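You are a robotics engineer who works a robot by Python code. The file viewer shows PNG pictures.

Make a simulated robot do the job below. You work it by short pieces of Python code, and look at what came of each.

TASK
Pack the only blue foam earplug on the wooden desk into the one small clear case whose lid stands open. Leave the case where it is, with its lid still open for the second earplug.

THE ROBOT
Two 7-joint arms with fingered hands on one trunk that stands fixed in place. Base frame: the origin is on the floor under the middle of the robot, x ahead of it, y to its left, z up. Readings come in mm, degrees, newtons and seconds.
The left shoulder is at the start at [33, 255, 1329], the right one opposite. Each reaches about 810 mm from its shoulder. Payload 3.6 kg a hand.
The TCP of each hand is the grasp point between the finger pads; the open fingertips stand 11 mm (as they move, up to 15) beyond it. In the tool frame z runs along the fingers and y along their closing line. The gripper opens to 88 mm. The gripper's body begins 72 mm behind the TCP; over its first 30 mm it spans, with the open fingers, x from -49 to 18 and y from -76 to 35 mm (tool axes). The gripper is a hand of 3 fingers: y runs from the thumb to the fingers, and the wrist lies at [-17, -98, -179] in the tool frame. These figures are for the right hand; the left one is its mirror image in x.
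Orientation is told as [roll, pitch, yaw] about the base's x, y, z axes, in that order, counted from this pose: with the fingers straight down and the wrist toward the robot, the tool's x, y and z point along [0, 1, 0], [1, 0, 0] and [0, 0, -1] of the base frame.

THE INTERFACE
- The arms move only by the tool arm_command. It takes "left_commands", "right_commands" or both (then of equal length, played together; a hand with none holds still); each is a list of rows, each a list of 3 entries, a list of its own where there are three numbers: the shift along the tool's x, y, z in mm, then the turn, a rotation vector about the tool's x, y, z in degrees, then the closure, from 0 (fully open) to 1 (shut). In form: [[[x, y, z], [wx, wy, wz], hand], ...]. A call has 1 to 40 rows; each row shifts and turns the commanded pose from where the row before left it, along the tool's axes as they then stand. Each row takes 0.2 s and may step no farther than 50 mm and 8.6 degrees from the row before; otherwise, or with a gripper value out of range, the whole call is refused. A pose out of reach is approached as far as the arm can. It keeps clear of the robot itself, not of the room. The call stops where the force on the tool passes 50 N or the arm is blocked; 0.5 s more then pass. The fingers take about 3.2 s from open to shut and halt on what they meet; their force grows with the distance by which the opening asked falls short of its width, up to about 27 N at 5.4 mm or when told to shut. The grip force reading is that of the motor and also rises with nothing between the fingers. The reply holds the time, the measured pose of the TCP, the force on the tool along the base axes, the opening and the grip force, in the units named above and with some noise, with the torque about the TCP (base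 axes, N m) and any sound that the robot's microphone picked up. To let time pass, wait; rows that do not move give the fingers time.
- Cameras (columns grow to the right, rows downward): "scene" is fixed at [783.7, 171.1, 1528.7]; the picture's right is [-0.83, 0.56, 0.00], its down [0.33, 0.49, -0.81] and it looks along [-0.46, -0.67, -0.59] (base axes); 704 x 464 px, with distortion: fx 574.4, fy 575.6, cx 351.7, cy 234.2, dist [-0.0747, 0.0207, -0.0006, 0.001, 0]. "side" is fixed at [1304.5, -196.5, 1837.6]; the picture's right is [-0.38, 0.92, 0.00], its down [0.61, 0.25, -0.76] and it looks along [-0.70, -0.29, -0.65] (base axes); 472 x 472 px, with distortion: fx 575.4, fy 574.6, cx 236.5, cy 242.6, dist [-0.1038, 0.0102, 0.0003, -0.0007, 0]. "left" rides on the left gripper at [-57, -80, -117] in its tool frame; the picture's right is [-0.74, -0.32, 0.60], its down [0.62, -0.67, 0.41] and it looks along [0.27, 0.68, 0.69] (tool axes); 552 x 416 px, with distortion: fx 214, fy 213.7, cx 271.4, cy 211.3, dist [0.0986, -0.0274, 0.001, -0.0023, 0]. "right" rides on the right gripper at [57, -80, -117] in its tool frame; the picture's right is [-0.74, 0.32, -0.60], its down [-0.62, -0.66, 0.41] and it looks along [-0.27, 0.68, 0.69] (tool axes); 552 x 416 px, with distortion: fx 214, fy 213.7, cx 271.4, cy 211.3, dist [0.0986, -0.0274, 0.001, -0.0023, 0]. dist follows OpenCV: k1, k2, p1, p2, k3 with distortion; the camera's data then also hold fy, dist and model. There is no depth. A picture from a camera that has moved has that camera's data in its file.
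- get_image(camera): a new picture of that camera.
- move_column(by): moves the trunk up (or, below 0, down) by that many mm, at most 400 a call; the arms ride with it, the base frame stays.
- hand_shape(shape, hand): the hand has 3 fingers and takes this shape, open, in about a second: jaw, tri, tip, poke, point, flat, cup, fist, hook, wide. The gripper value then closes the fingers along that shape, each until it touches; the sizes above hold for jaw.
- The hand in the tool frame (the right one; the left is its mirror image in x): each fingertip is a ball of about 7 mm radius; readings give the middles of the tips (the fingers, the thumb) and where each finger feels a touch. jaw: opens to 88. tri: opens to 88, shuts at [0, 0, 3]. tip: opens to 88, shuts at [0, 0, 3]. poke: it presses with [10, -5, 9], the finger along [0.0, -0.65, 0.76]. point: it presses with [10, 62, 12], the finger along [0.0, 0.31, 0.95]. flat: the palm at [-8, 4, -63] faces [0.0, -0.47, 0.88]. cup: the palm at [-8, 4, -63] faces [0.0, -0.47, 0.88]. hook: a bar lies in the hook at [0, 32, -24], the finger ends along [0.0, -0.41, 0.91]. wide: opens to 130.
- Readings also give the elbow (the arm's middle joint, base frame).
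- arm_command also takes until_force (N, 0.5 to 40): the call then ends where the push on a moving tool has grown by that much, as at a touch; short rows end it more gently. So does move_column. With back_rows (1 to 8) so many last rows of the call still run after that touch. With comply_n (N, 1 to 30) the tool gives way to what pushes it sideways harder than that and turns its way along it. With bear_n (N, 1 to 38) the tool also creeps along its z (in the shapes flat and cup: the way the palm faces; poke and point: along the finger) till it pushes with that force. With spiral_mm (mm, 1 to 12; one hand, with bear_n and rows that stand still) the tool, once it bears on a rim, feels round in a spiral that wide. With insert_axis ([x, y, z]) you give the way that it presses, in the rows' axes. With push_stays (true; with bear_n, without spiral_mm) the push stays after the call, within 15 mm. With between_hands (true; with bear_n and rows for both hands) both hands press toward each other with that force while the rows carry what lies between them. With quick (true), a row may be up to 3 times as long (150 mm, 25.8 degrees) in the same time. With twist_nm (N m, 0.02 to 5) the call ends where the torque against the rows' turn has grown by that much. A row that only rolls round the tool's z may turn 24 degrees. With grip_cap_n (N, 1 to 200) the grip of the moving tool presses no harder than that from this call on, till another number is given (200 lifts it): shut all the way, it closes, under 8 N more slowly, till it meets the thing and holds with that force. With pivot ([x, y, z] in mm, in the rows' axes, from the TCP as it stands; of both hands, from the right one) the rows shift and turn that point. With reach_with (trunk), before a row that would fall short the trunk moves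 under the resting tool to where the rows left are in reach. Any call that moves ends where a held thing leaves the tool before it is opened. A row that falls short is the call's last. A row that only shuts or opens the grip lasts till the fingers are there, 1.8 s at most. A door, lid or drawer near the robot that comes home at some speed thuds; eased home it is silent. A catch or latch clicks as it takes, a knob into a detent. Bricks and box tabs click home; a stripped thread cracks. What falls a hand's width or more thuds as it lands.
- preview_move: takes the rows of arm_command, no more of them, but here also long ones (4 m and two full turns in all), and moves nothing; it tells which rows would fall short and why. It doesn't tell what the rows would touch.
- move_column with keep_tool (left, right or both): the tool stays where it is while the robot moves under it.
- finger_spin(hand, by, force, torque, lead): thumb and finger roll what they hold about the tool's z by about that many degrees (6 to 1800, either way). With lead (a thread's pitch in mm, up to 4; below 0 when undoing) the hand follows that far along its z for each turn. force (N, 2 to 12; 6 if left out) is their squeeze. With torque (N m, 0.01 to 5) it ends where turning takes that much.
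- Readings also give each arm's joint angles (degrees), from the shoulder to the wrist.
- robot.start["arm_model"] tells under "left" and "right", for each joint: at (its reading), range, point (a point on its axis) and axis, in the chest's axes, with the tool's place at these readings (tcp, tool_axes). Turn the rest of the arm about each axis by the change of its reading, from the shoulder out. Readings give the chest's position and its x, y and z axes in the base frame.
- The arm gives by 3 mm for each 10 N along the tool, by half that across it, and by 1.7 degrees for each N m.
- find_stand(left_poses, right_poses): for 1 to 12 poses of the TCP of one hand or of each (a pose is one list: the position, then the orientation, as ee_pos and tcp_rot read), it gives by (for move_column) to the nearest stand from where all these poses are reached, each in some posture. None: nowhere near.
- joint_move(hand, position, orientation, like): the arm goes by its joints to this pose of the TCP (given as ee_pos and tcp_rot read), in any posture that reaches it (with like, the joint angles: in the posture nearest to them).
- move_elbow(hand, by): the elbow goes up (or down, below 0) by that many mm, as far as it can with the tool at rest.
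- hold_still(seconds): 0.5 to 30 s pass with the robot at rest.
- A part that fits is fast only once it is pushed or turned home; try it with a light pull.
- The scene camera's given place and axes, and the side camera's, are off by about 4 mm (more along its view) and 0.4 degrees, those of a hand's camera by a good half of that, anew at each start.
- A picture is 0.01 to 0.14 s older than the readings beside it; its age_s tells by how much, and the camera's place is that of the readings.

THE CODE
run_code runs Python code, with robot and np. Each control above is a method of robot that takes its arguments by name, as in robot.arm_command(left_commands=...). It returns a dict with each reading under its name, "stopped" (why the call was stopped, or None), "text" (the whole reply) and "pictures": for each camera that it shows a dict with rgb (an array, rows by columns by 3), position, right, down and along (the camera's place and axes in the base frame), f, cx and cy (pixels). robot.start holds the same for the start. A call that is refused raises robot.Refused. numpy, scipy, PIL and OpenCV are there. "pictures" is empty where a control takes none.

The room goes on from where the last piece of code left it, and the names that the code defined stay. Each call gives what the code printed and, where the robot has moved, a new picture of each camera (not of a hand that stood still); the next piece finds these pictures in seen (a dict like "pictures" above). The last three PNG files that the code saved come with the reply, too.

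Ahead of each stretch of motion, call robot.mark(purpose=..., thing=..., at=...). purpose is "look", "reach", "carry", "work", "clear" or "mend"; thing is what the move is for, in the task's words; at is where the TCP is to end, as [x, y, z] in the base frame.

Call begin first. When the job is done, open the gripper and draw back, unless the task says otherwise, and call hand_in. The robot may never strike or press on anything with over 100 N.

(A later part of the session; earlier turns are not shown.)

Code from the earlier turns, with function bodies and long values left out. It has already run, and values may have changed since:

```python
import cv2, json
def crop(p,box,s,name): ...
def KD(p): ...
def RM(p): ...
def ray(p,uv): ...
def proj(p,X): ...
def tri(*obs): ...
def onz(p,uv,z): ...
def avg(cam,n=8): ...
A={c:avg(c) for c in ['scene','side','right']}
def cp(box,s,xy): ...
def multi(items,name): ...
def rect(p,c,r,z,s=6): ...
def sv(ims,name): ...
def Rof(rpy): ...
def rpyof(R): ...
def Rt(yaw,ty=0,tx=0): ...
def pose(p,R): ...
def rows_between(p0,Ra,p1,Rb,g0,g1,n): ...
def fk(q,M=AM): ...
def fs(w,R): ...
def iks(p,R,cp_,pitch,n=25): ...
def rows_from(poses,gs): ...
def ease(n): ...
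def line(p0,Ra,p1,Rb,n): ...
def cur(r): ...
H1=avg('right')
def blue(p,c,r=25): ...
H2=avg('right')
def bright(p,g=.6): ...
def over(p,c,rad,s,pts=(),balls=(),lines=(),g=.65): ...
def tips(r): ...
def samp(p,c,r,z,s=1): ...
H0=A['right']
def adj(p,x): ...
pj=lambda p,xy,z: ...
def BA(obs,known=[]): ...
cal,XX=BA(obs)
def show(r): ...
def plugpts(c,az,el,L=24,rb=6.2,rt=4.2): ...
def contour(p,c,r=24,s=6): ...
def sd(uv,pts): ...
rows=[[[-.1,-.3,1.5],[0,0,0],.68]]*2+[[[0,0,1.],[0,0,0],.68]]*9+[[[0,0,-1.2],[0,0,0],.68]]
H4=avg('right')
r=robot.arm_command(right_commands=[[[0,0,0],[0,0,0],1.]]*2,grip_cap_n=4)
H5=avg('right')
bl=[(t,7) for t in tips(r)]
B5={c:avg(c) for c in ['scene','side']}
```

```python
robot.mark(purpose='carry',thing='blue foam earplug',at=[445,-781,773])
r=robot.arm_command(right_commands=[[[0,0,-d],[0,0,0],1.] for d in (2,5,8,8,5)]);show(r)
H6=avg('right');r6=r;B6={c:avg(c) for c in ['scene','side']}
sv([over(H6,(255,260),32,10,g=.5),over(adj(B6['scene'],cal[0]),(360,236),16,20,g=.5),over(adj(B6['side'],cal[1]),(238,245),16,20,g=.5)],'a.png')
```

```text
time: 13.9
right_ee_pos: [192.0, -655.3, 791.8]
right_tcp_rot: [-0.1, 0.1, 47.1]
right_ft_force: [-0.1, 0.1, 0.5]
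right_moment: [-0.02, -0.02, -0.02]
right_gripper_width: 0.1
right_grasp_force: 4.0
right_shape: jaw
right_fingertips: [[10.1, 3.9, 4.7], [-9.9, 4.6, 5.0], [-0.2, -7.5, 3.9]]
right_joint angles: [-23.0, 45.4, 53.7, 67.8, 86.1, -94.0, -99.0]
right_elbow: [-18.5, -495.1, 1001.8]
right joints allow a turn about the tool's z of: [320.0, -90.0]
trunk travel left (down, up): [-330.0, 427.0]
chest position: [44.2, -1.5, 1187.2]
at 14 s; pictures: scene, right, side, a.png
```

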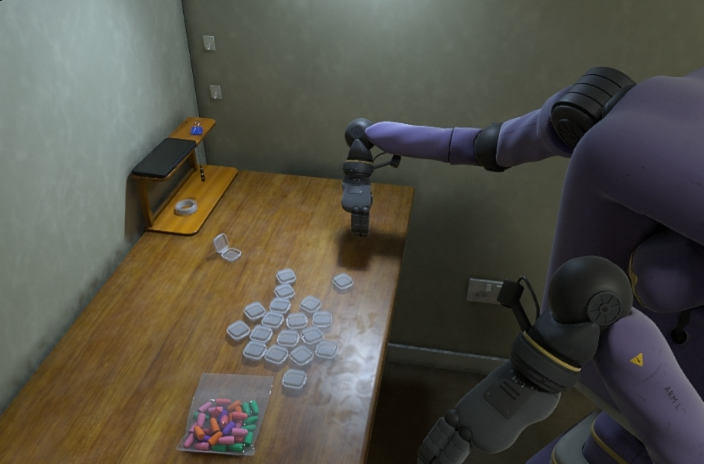

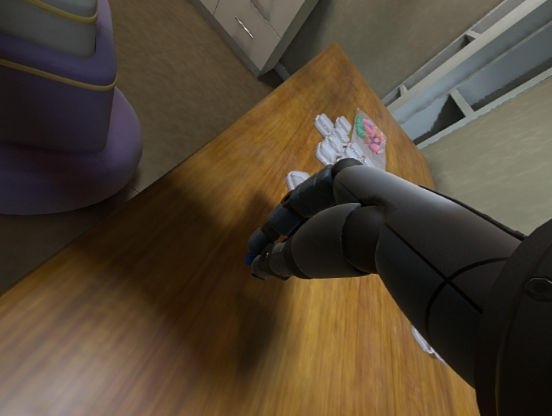

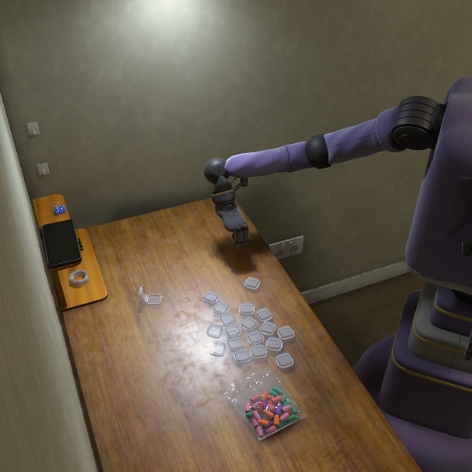

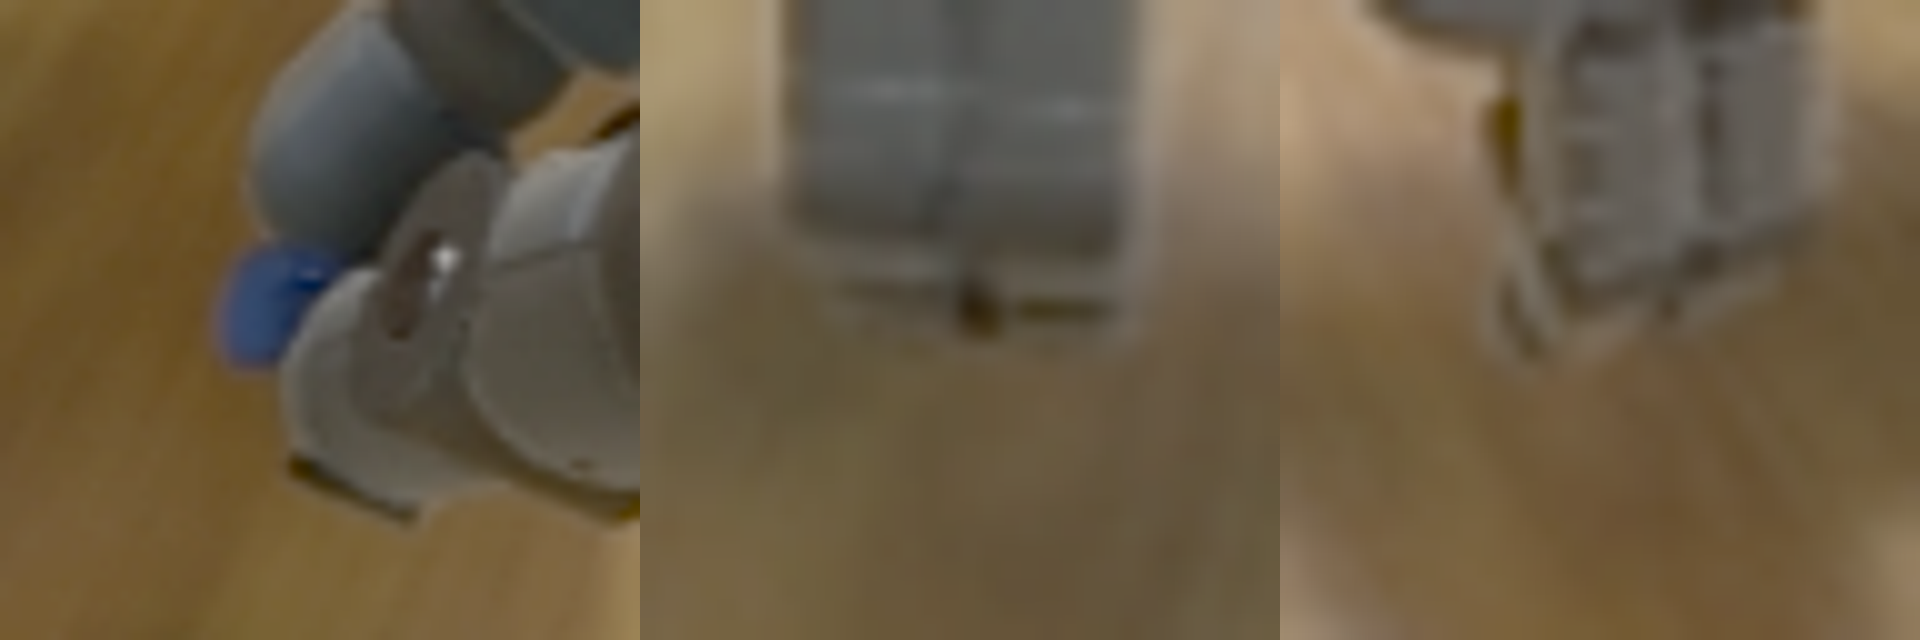

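```python
p,R=cur(r);Rp=Rt(23,-15)
rows=rows_from(line(p,R,(375,-715,808),Rp,9),[1.]*9)
pv=robot.preview_move(right_commands=rows)['text'];print(pv)
if pv.startswith('every'):
    r=robot.arm_command(right_commands=rows);show(r)
    H7=avg('right');r7=r
    sv([over(H7,(275,290),80,5,g=.6)],'a.png')
```

```text
every row is in reach
right fingertips at the last pose, as now bent (base frame): [[376.0, -704.0, 801.0], [383.0, -722.0, 807.0], [369.0, -718.0, 805.0]]
time: 16.1
right_ee_pos: [375.4, -714.7, 809.1]
right_tcp_rot: [-14.9, -0.3, 22.9]
right_ft_force: [-0.1, -0.3, 0.1]
right_moment: [0.0, 0.02, -0.03]
right_gripper_width: 0.1
right_grasp_force: 4.1
right_shape: jaw
right_fingertips: [[10.1, 3.9, 4.7], [-9.9, 4.6, 5.0], [-0.2, -7.5, 3.9]]
right_joint angles: [4.7, 50.1, 35.4, 59.3, 71.6, -67.1, -79.3]
right_elbow: [80.8, -506.4, 1000.1]
right joints allow a turn about the tool's z of: [210.0, -40.0]
trunk travel left (down, up): [-330.0, 427.0]
chest position: [44.7, -1.4, 1188.6]
at 16 s; pictures: scene, right, side, a.png
```

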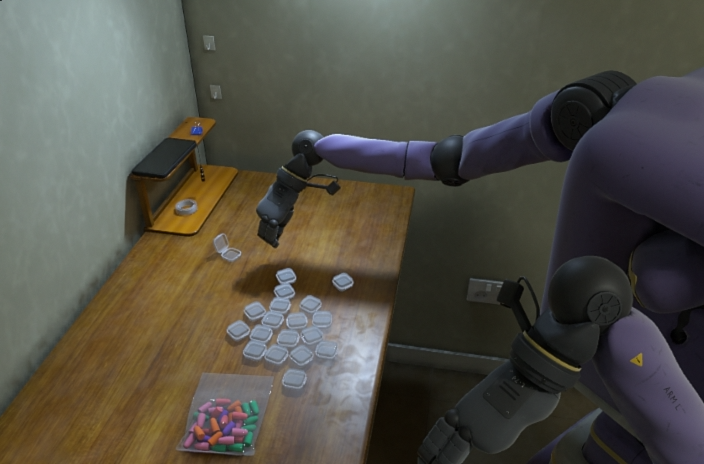

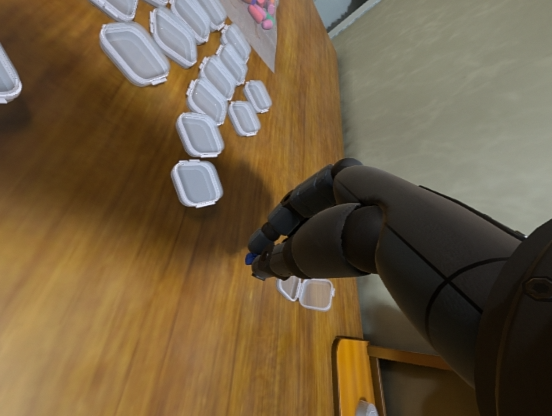

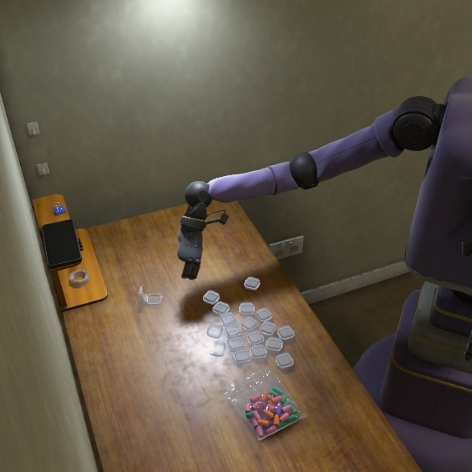

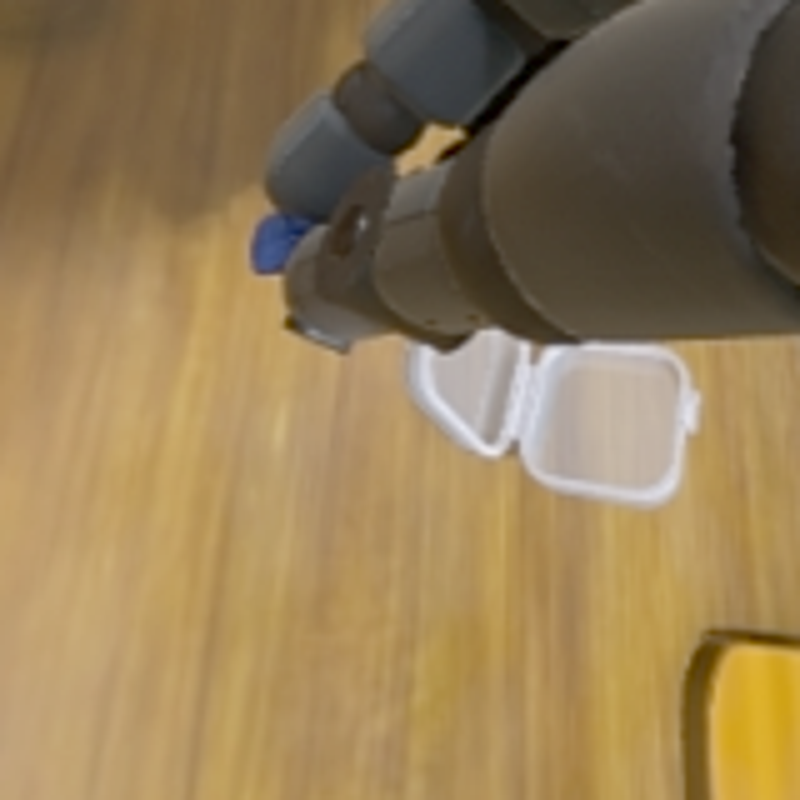

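```python
p,R=cur(r)
print(robot.preview_move(right_commands=rows_from(line(p,R,(444,-779,775),Rp,4),[1.]*4))['text'])
r=robot.move_column(by=-190,keep_tool='right');print(r['text'])
H8=avg('right');r8=r
p,R=cur(r)
print(robot.preview_move(right_commands=rows_from(line(p,R,(444,-779,775),Rp,4),[1.]*4))['text'])
```

```text
right hand would fall short: row 3, 4 (row 3: the arm is stretched; short by 26.0 mm and 0.0 degrees; the last pose is in reach with the trunk moved by -100.0 mm; with reach_with the robot looks for a place from which the rows are in reach)
right fingertips at the last pose, as now bent (base frame): [[444.0, -769.0, 767.0], [452.0, -787.0, 773.0], [437.0, -782.0, 771.0]]
time: 20.2
left_ee_pos: [494.4, -36.7, 812.8]
left_tcp_rot: [0.1, 0.0, 0.0]
left_ft_force: [-0.8, -0.8, -0.2]
left_moment: [0.0, 0.02, -0.04]
left_gripper_width: 87.5
left_grasp_force: 0.0
left_shape: jaw
left_fingertips: [[-10.2, 51.1, 3.5], [10.0, 50.6, 3.1], [0.5, -51.6, 0.6]]
left_joint angles: [88.5, 4.9, -74.1, 113.5, 38.1, -114.1, 88.4]
left_elbow: [431.6, 253.7, 899.7]
right_ee_pos: [374.5, -714.8, 807.7]
right_tcp_rot: [-14.9, -0.3, 22.9]
right_ft_force: [0.0, -0.5, 0.0]
right_moment: [-0.01, 0.02, -0.01]
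right_gripper_width: 0.1
right_grasp_force: 4.0
right_shape: jaw
right_fingertips: [[10.1, 3.9, 4.7], [-9.9, 4.6, 5.0], [-0.2, -7.5, 3.9]]
right_joint angles: [-6.3, 58.8, 65.9, 83.2, 78.8, -89.1, -61.9]
right_elbow: [85.0, -534.2, 861.2]
trunk travel left (down, up): [-140.0, 617.0]
chest position: [116.0, -1.8, 997.7]
chest axes: [[0.9555, 0.0005, -0.2951], [0.0, 1.0, 0.0018], [0.2951, -0.0017, 0.9555]]
every row is in reach
right fingertips at the last pose, as now bent (base frame): [[445.0, -769.0, 769.0], [453.0, -787.0, 774.0], [438.0, -782.0, 772.0]]
at 20 s; pictures: scene, left, side
```

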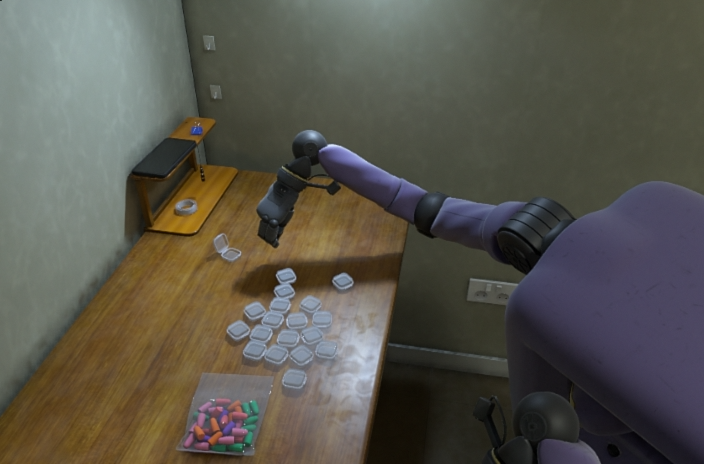

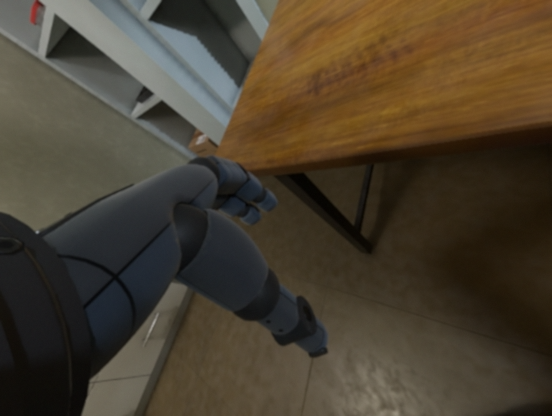

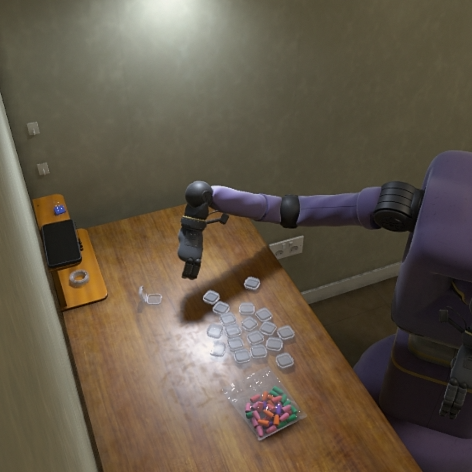

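```python
def casemodel(c,az=-67,h=17,rc=6,lid=102,hu=20):
    u=np.array([np.cos(np.radians(az)),np.sin(np.radians(az)),0]);v=np.cross([0,0,1.],u)
    pts=[]
    for k,(a,b) in enumerate([(1,1),(-1,1),(-1,-1),(1,-1)]):
        for t in np.linspace(0,np.pi/2,6): pts.append((a*(h-rc)+rc*np.cos(t+k*np.pi/2),b*(h-rc)+rc*np.sin(t+k*np.pi/2)))
    pts=np.array(pts+[pts[0]]);c=np.array(c,float)
    base=c+pts[:,:1]*u+pts[:,1:]*v
    w=-u*np.cos(np.radians(lid))+np.array([0,0,1.])*np.sin(np.radians(lid))
    L=c+hu*u+(hu-pts[:,:1])*w+pts[:,1:]*v
    return [base,L]
p,R=cur(r)
r=robot.arm_command(right_commands=rows_from(line(p,R,(441.5,-772,798),Rp,7),[1.]*7));show(r)
H9=avg('right');r9=r;B9={c:avg(c) for c in ['scene','side']}
cm=casemodel(XX['case']);bl=[(t,7) for t in tips(r)]
sv([over(H8,(300,285),45,8,lines=cm,g=.8),over(H9,(270,270),45,8,lines=cm,balls=bl,g=.7)],'a.png')
sv([over(adj(B9['scene'],cal[0]),(232,242),28,13,lines=cm,balls=bl),over(adj(B9['side'],cal[1]),(153,288),28,13,lines=cm,balls=bl)],'b.png')
```

```text
time: 22.6
right_ee_pos: [440.3, -770.7, 800.1]
right_tcp_rot: [-15.0, 0.2, 23.0]
right_ft_force: [-0.3, 0.3, 0.0]
right_moment: [-0.01, 0.01, 0.02]
right_gripper_width: 0.1
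right_grasp_force: 3.9
right_shape: jaw
right_fingertips: [[10.1, 3.9, 4.7], [-9.9, 4.6, 5.0], [-0.2, -7.5, 3.9]]
right_joint angles: [11.3, 76.3, 32.7, 53.3, 91.8, -75.3, -73.1]
right_elbow: [150.0, -562.3, 933.1]
right joints allow a turn about the tool's z of: [200.0, 0.0]
trunk travel left (down, up): [-140.0, 617.0]
chest position: [116.2, -1.9, 997.7]
at 23 s; pictures: scene, right, side, a.png, b.png
```

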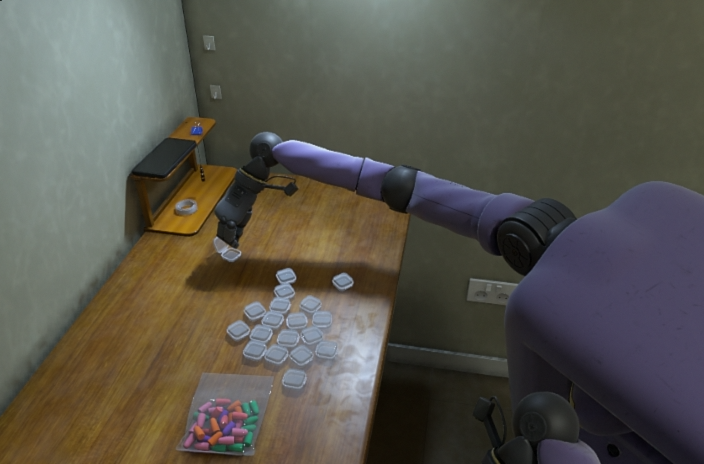

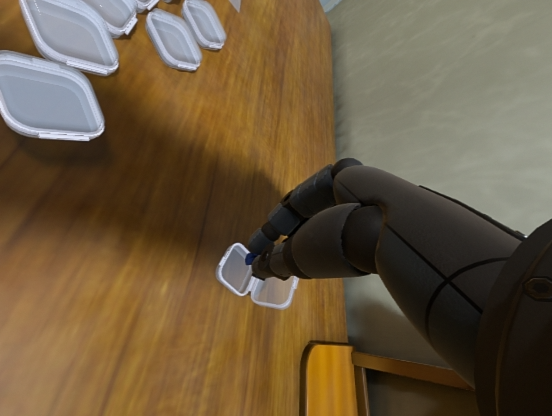

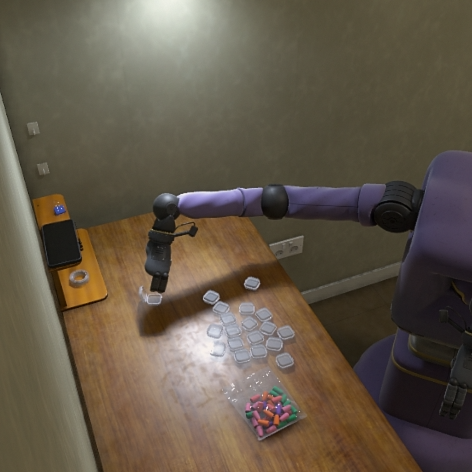

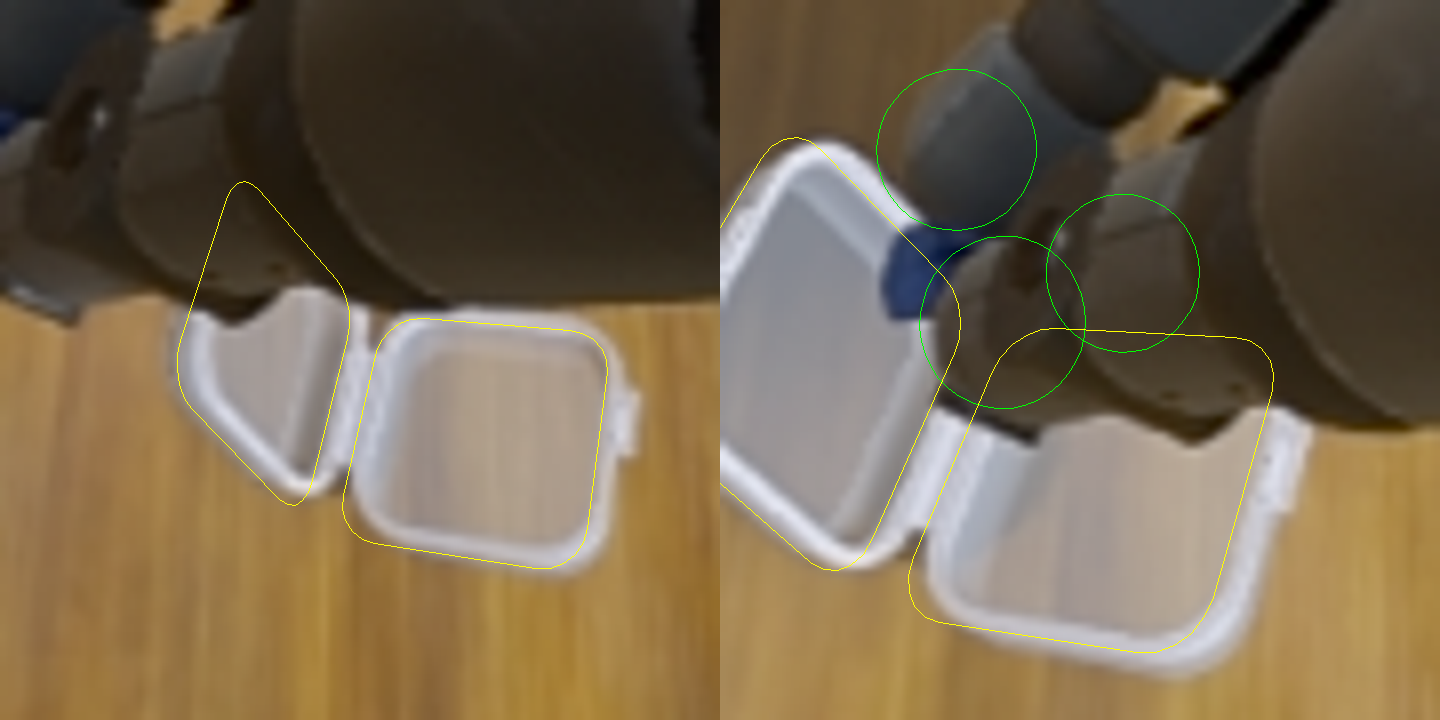

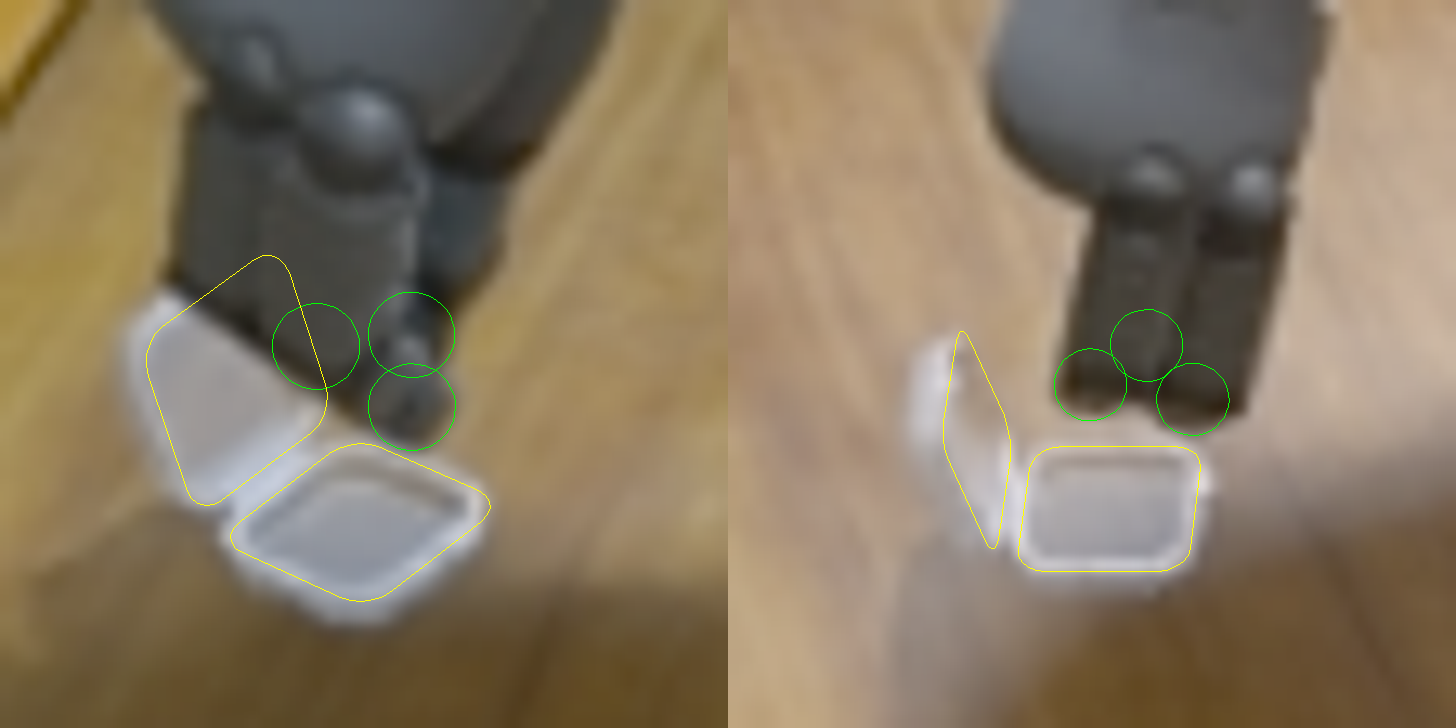

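```python
from scipy.optimize import minimize
from scipy.ndimage import map_coordinates,gaussian_filter
def dense(L,n=80):
    d=np.r_[0,np.cumsum(np.linalg.norm(np.diff(L,axis=0),axis=1))];t=np.linspace(0,d[-1],n,endpoint=False)
    return np.stack([np.interp(t,d,L[:,k]) for k in range(3)],1)
VV=[]
for h in [H0,H1,H2,H8,H9]:
    b=h['rgb'][...,2].astype(float);dark=cv2.dilate((h['rgb'].max(2)<70).astype(np.uint8),np.ones((5,5),np.uint8))
    uv=proj(h,np.vstack([dense(L) for L in casemodel(XX['case']+[0,-1,1],hu=21,lid=104)]))
    ok=dark[uv[:,1].round().astype(int),uv[:,0].round().astype(int)]==0
    VV.append((h,gaussian_filter(b,.8)-gaussian_filter(b,2.5),ok))
mk=lambda x:casemodel(x[:3],x[3],x[4],6,x[5],x[6])
def sc(x):
    X=np.vstack([dense(L) for L in mk(x)])
    return -sum(map_coordinates(b,proj(h,X)[ok].T[::-1],order=1).sum() for h,b,ok in VV)/1000
s=minimize(sc,[*(XX['case']+[0,-1,1]),-67,16.5,104,21],method='Powell');print(s.x);cx=s.x;cm=mk(cx)
fl=[cm[0]-[0,0,7]]
sv([over(H8,(300,285),40,7,lines=cm+fl,g=.8),over(H9,(255,275),47,6,lines=cm+fl,g=.7)[:560],over(H2,(412,350),35,8,lines=cm+fl,g=.9)],'a.png')
```

```text
[ 446.58 -782.08  758.43  -64.74   16.1   106.89   20.09]
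at 23 s; pictures: a.png
```

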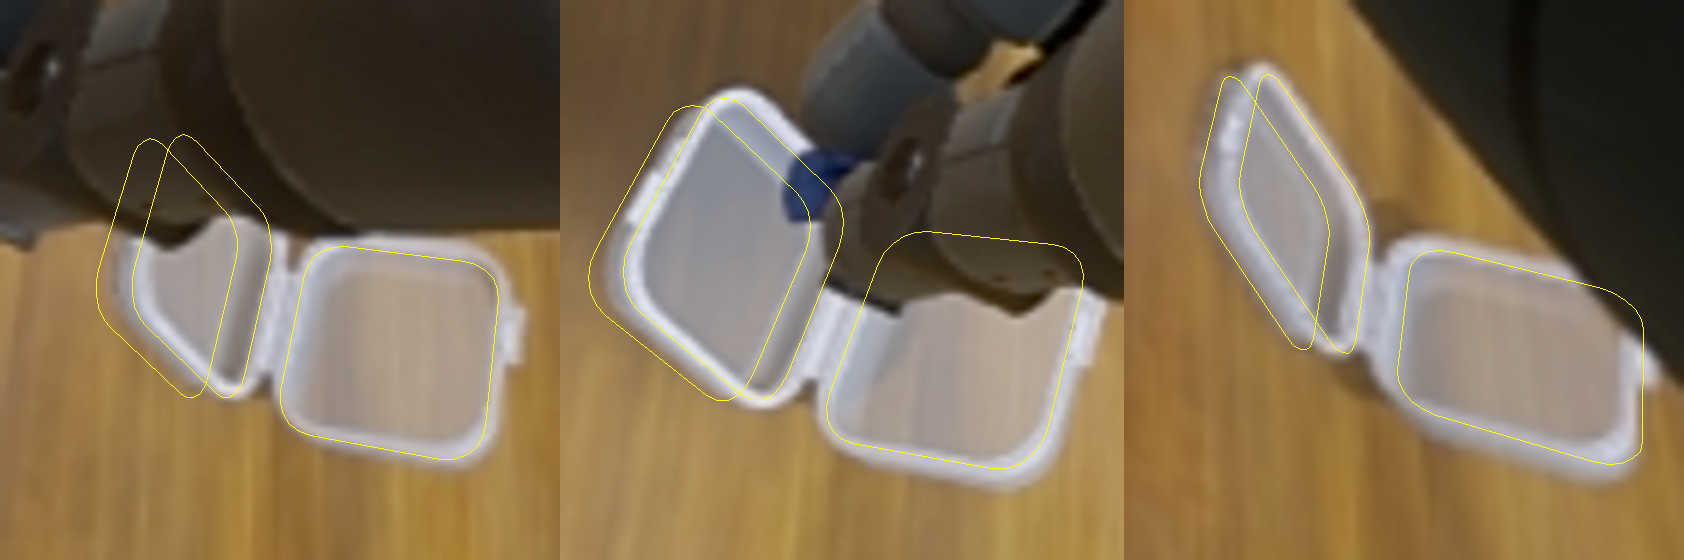

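```python
p,R=cur(r)
robot.mark(purpose='carry',thing='blue foam earplug',at=[446.3,-779,776])
r=robot.arm_command(right_commands=rows_from(line(p,R,(446.2,-778.8,777),Rp,6),[1.]*6));show(r)
H10=avg('right');r10=r;B10={c:avg(c) for c in ['scene','side']}
bl=[(t,7) for t in tips(r)];print(tips(r))
sv([over(H10,(270,265),45,8,g=.7),over(H10,(270,265),45,8,lines=cm,balls=bl,g=.7)],'a.png')
sv([over(adj(B10['scene'],cal[0]),(232,246),28,13),over(adj(B10['side'],cal[1]),(153,290),28,13,lines=cm,balls=bl)],'b.png')
```

```text
time: 24.3
right_ee_pos: [446.6, -778.3, 776.8]
right_tcp_rot: [-15.0, 0.3, 23.0]
right_ft_force: [0.1, -0.1, -0.4]
right_moment: [0.0, 0.0, -0.01]
right_gripper_width: 0.1
right_grasp_force: 4.0
right_shape: jaw
right_fingertips: [[10.1, 3.9, 4.7], [-9.9, 4.6, 5.0], [-0.2, -7.5, 3.9]]
right_joint angles: [21.2, 77.0, 18.6, 46.7, 95.7, -72.0, -77.8]
right_elbow: [164.0, -558.8, 936.0]
right joints allow a turn about the tool's z of: [200.0, 0.0]
trunk travel left (down, up): [-140.0, 617.0]
chest position: [116.3, -1.9, 997.7]
[array([ 446.82, -768.93,  769.63]), array([ 455.07, -786.5 ,  774.51]), array([ 440.15, -782.35,  773.12])]
at 24 s; pictures: scene, right, side, a.png, b.png
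```

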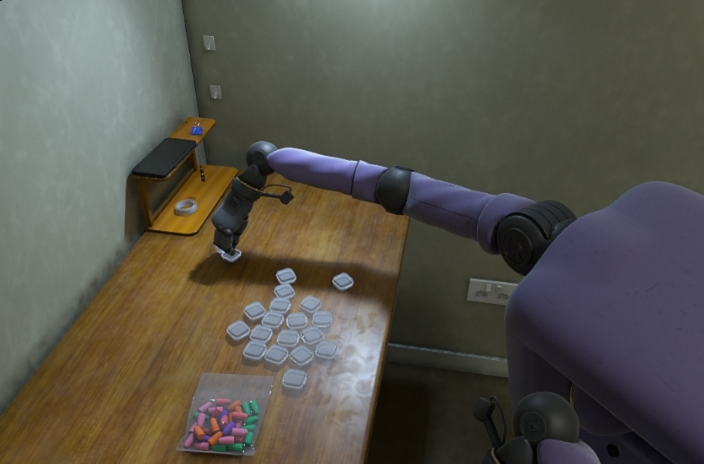

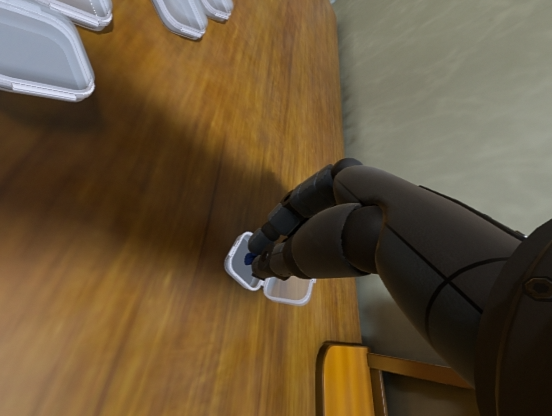

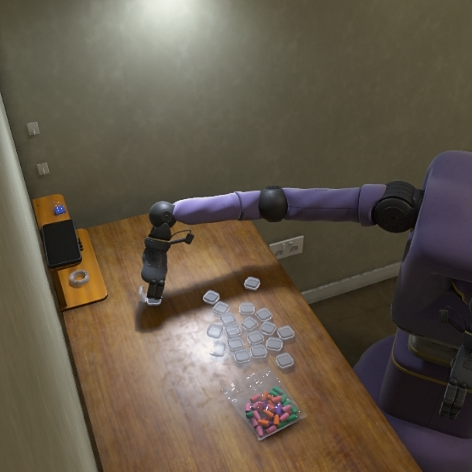

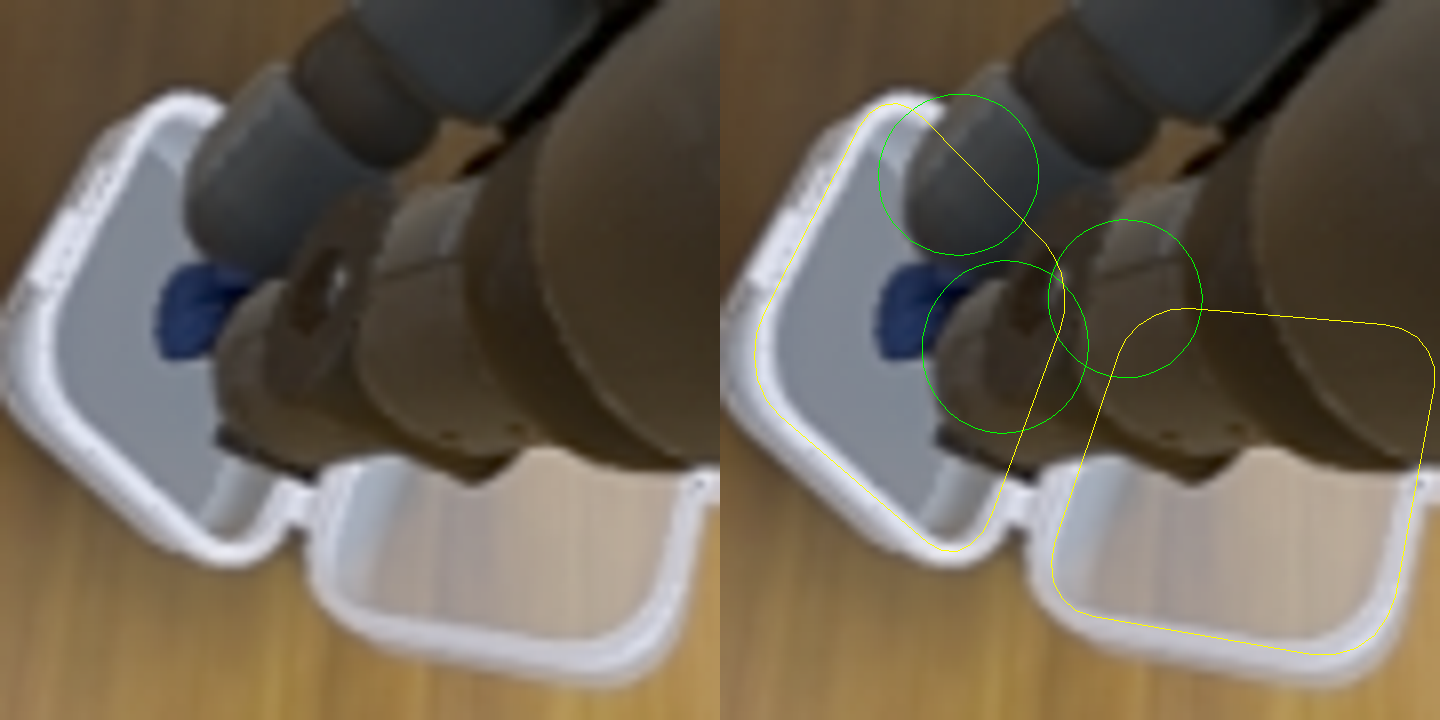

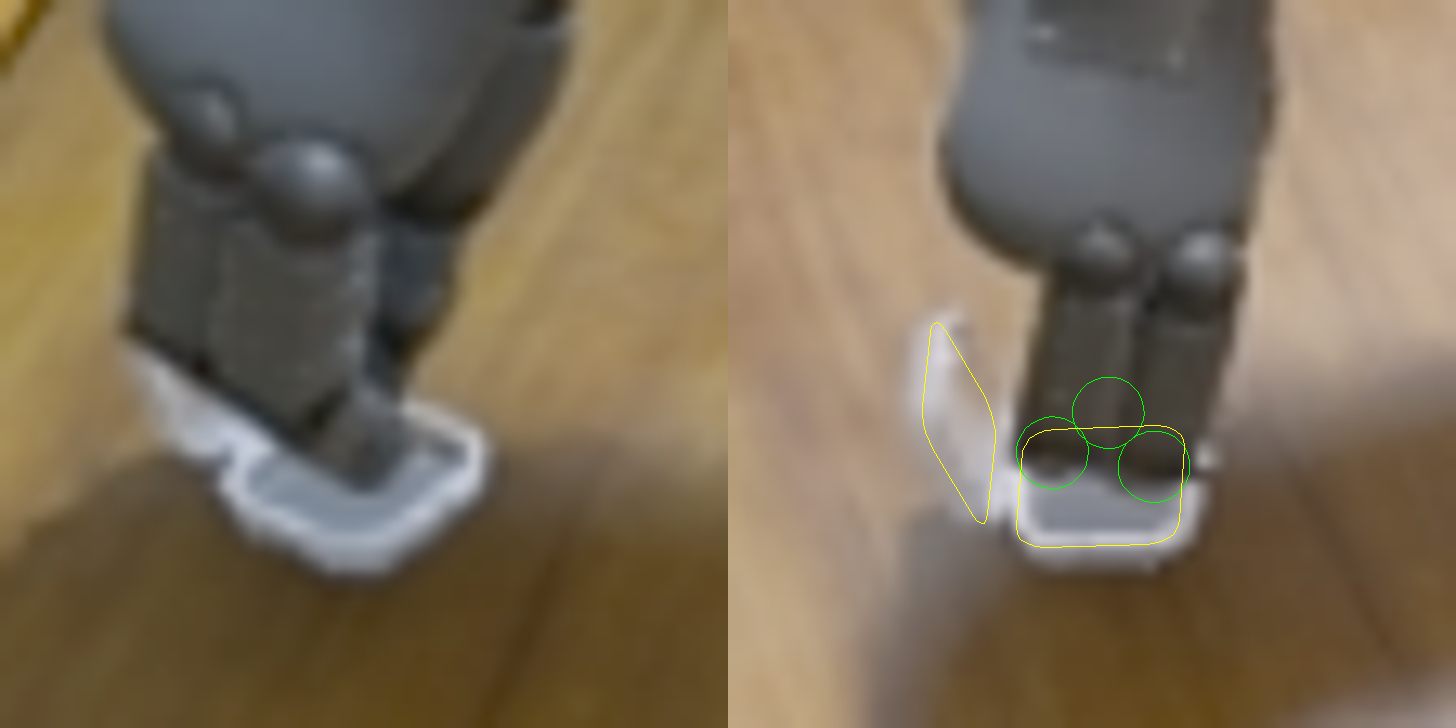

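```python
p,R=cur(r)
d=(R.T@np.array([-.3,-.3,-2.])).tolist()
rows=[[d,[0,0,0],1.]]+[[[0,0,0],[0,0,0],g] for g in (.96,.92,.88,.84,.80)]
r=robot.arm_command(right_commands=rows);show(r)
H11=avg('right');r11=r;B11={c:avg(c) for c in ['scene','side']}
sv([over(H11,(265,262),45,8,g=.7)],'a.png')
sv([over(adj(B11['scene'],cal[0]),(232,246),28,13),over(adj(B11['side'],cal[1]),(153,290),28,13)],'b.png')
```

```text
time: 26.3
right_ee_pos: [447.0, -779.3, 773.7]
right_tcp_rot: [-15.0, 0.2, 23.0]
right_ft_force: [-0.6, 0.7, -0.2]
right_mean force: [0.24, -0.12, 0.06]
right_moment: [0.0, 0.0, -0.01]
right_gripper_width: 18.8
right_grasp_force: 0.0
right_shape: jaw
right_fingertips: [[9.7, 16.3, 3.5], [-9.9, 16.6, 2.9], [-0.7, -16.6, 1.9]]
right_joint angles: [21.2, 76.8, 18.6, 46.5, 95.6, -71.9, -78.1]
right_elbow: [163.2, -559.5, 933.0]
right joints allow a turn about the tool's z of: [200.0, 0.0]
trunk travel left (down, up): [-140.0, 617.0]
chest position: [116.3, -1.9, 997.7]
at 26 s; pictures: scene, right, side, a.png, b.png
```

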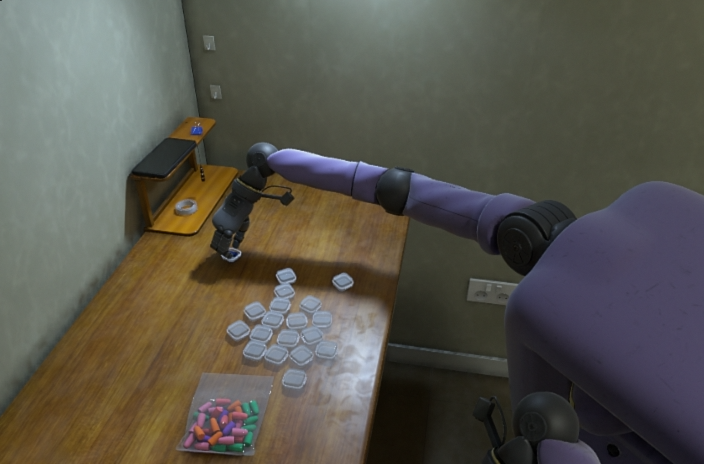

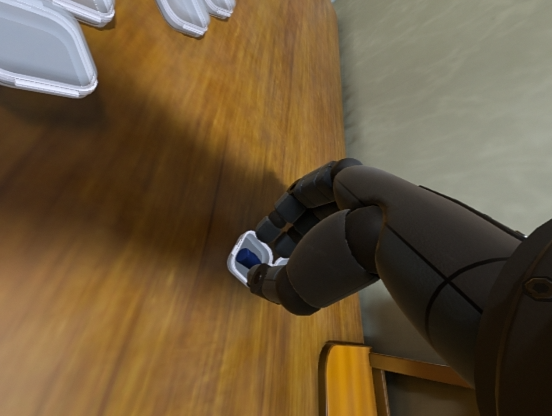

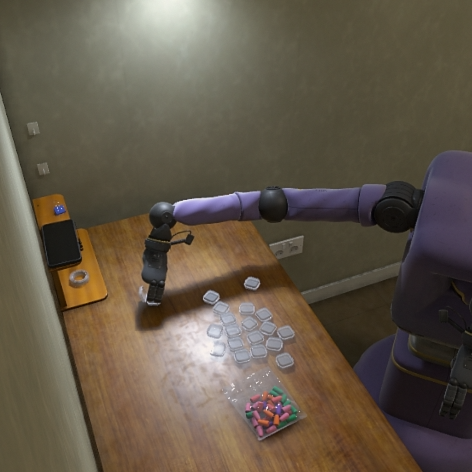

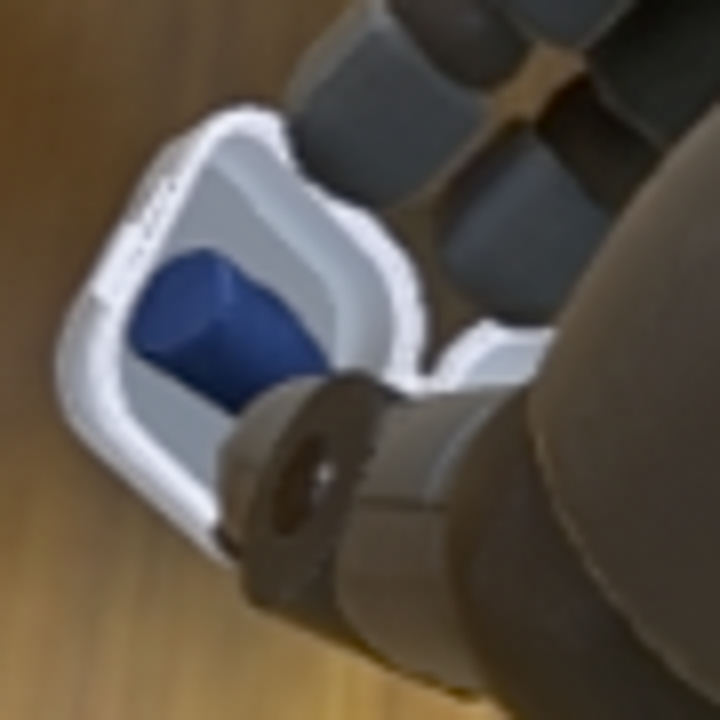

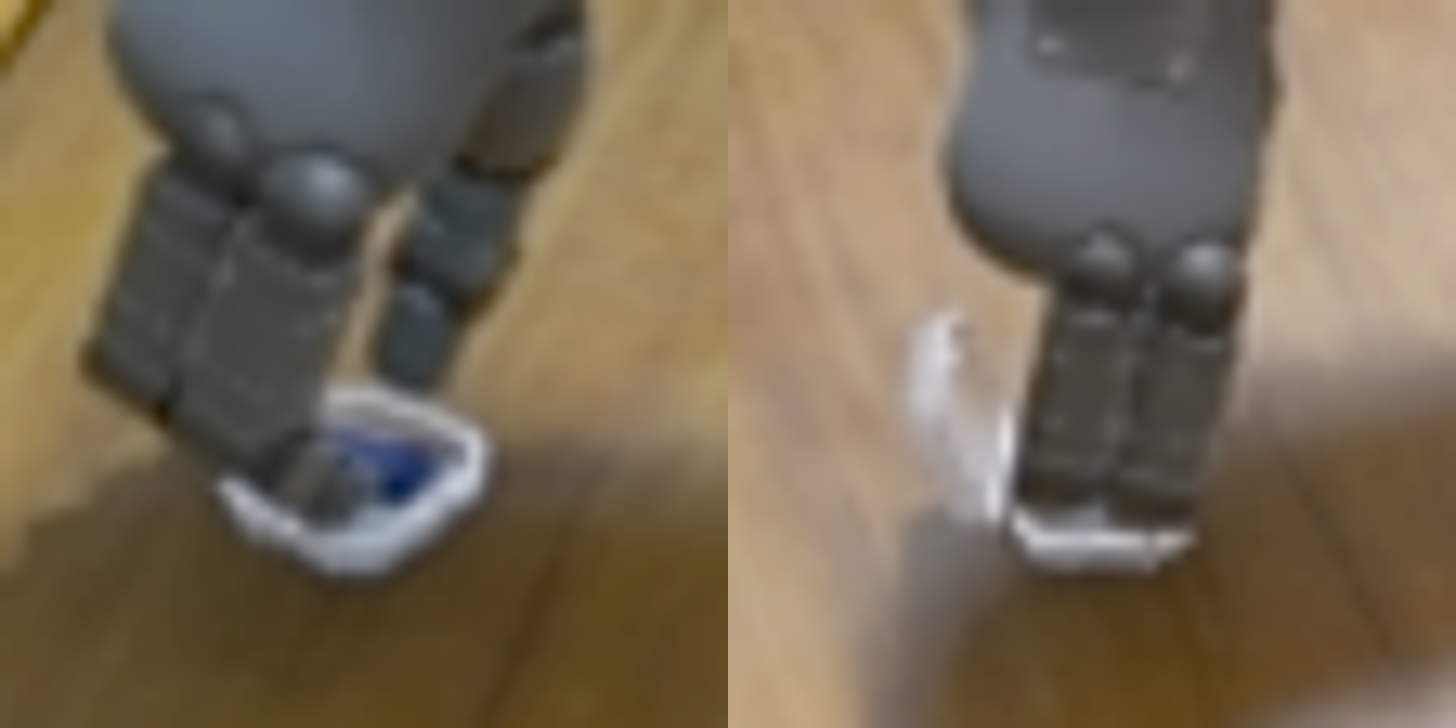

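```python
p,R=cur(r)
rows=[[[x,0,-z],[0,0,0],g] for x,z,g in [(0,4,.8),(0,9,.8),(1,14,.78),(2,18,.7),(3,20,.55),(4,20,.4),(4,17,.25),(3,12,.1),(1,6,0.)]]
end=p+R@np.sum([q[0] for q in rows],0)
pv=robot.preview_move(right_commands=rows)['text'];print(pv)
if pv.startswith('every'):
    robot.mark(purpose='clear',thing='small clear case with the blue earplug',at=end.round().tolist())
    r=robot.arm_command(right_commands=rows);show(r)
    H12=avg('right');B12={c:avg(c) for c in ['scene','side']}
    c=proj(H12,cx[:3])[0].astype(int)
    sv([over(H12,(int(c[0])+10,int(c[1])),36,10,g=.7)],'a.png')
    sv([over(A['scene'],(228,248),20,11),over(B12['scene'],(228,248),20,11),over(A['side'],(151,295),20,11),over(B12['side'],(151,295),20,11)],'b.png')
```

```text
every row is in reach
right fingertips at the last pose, as now bent (base frame): [[439.0, -721.0, 880.0], [447.0, -738.0, 885.0], [413.0, -742.0, 883.0]]
time: 29.0
right_ee_pos: [428.3, -735.4, 886.9]
right_tcp_rot: [-15.0, 0.2, 23.0]
right_ft_force: [0.2, 0.7, -0.2]
right_moment: [0.04, 0.01, 0.0]
right_gripper_width: 87.9
right_grasp_force: 0.0
right_shape: jaw
right_fingertips: [[10.0, 51.1, 4.1], [-9.5, 51.1, 4.5], [0.4, -52.2, 1.0]]
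right_joint angles: [5.6, 75.6, 52.7, 68.2, 83.2, -88.9, -60.3]
right_elbow: [139.6, -563.0, 935.3]
right joints allow a turn about the tool's z of: [140.0, -50.0]
trunk travel left (down, up): [-140.0, 617.0]
chest position: [116.2, -1.9, 997.7]
at 29 s; pictures: scene, right, side, a.png, b.png
```

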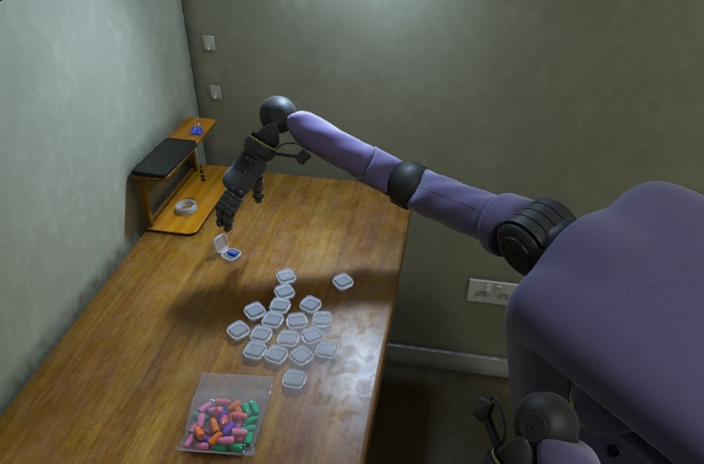

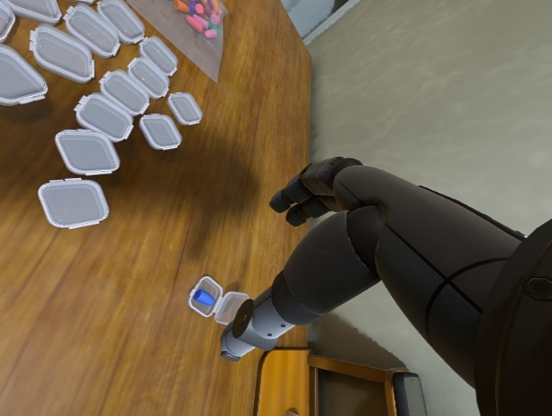

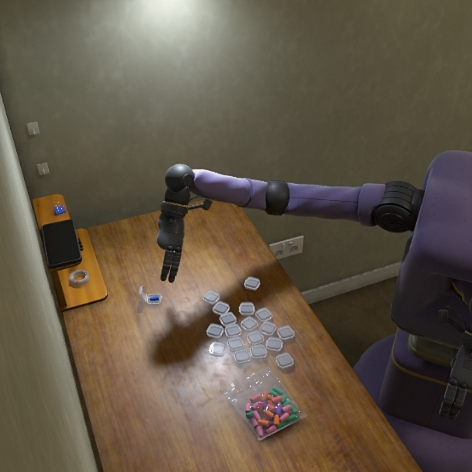

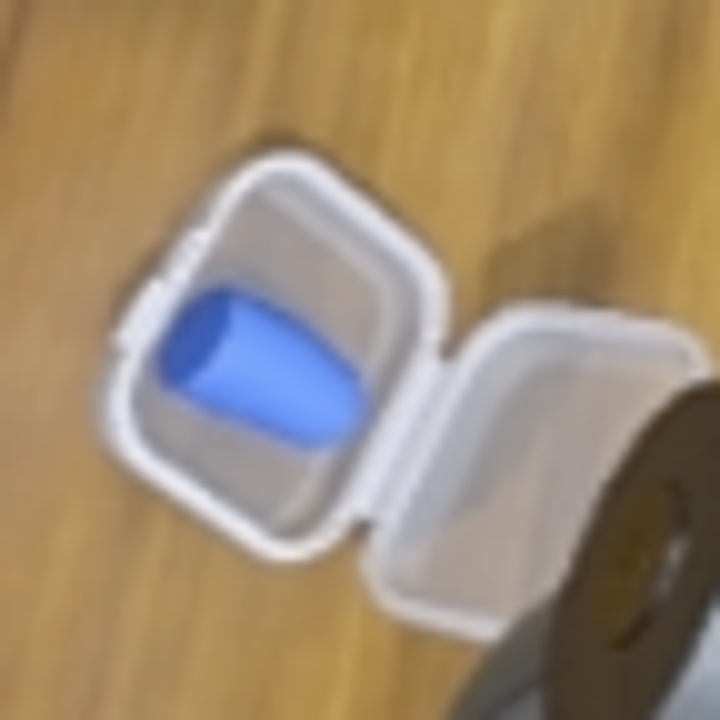

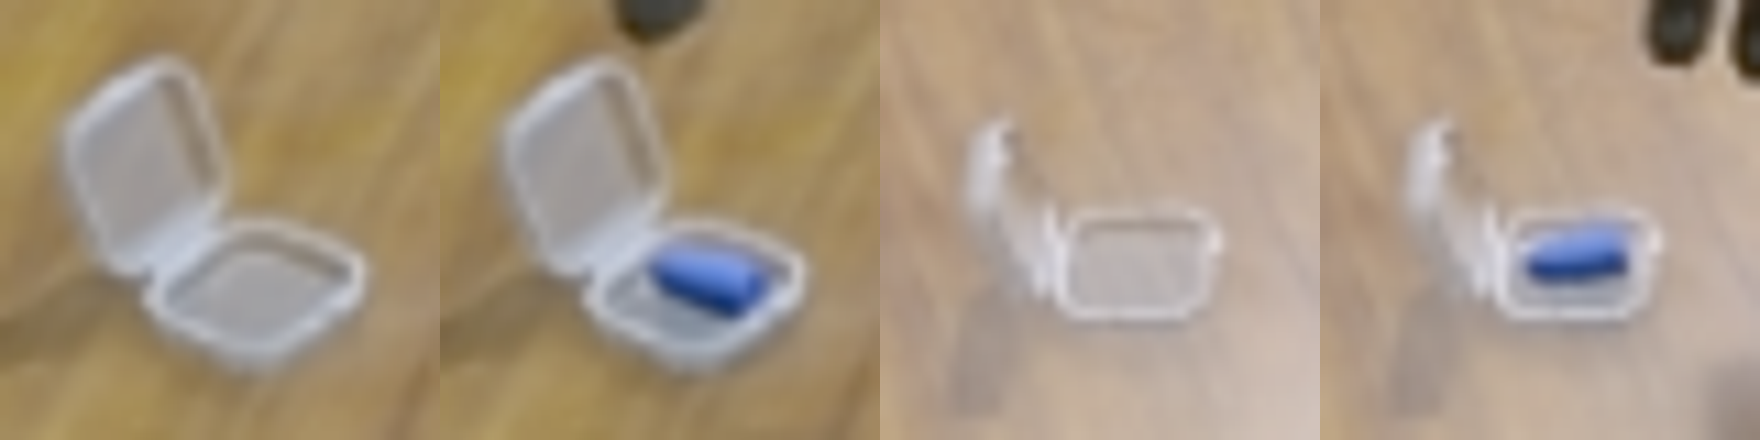

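Request:
hand_in()

```text
Handed in.
```

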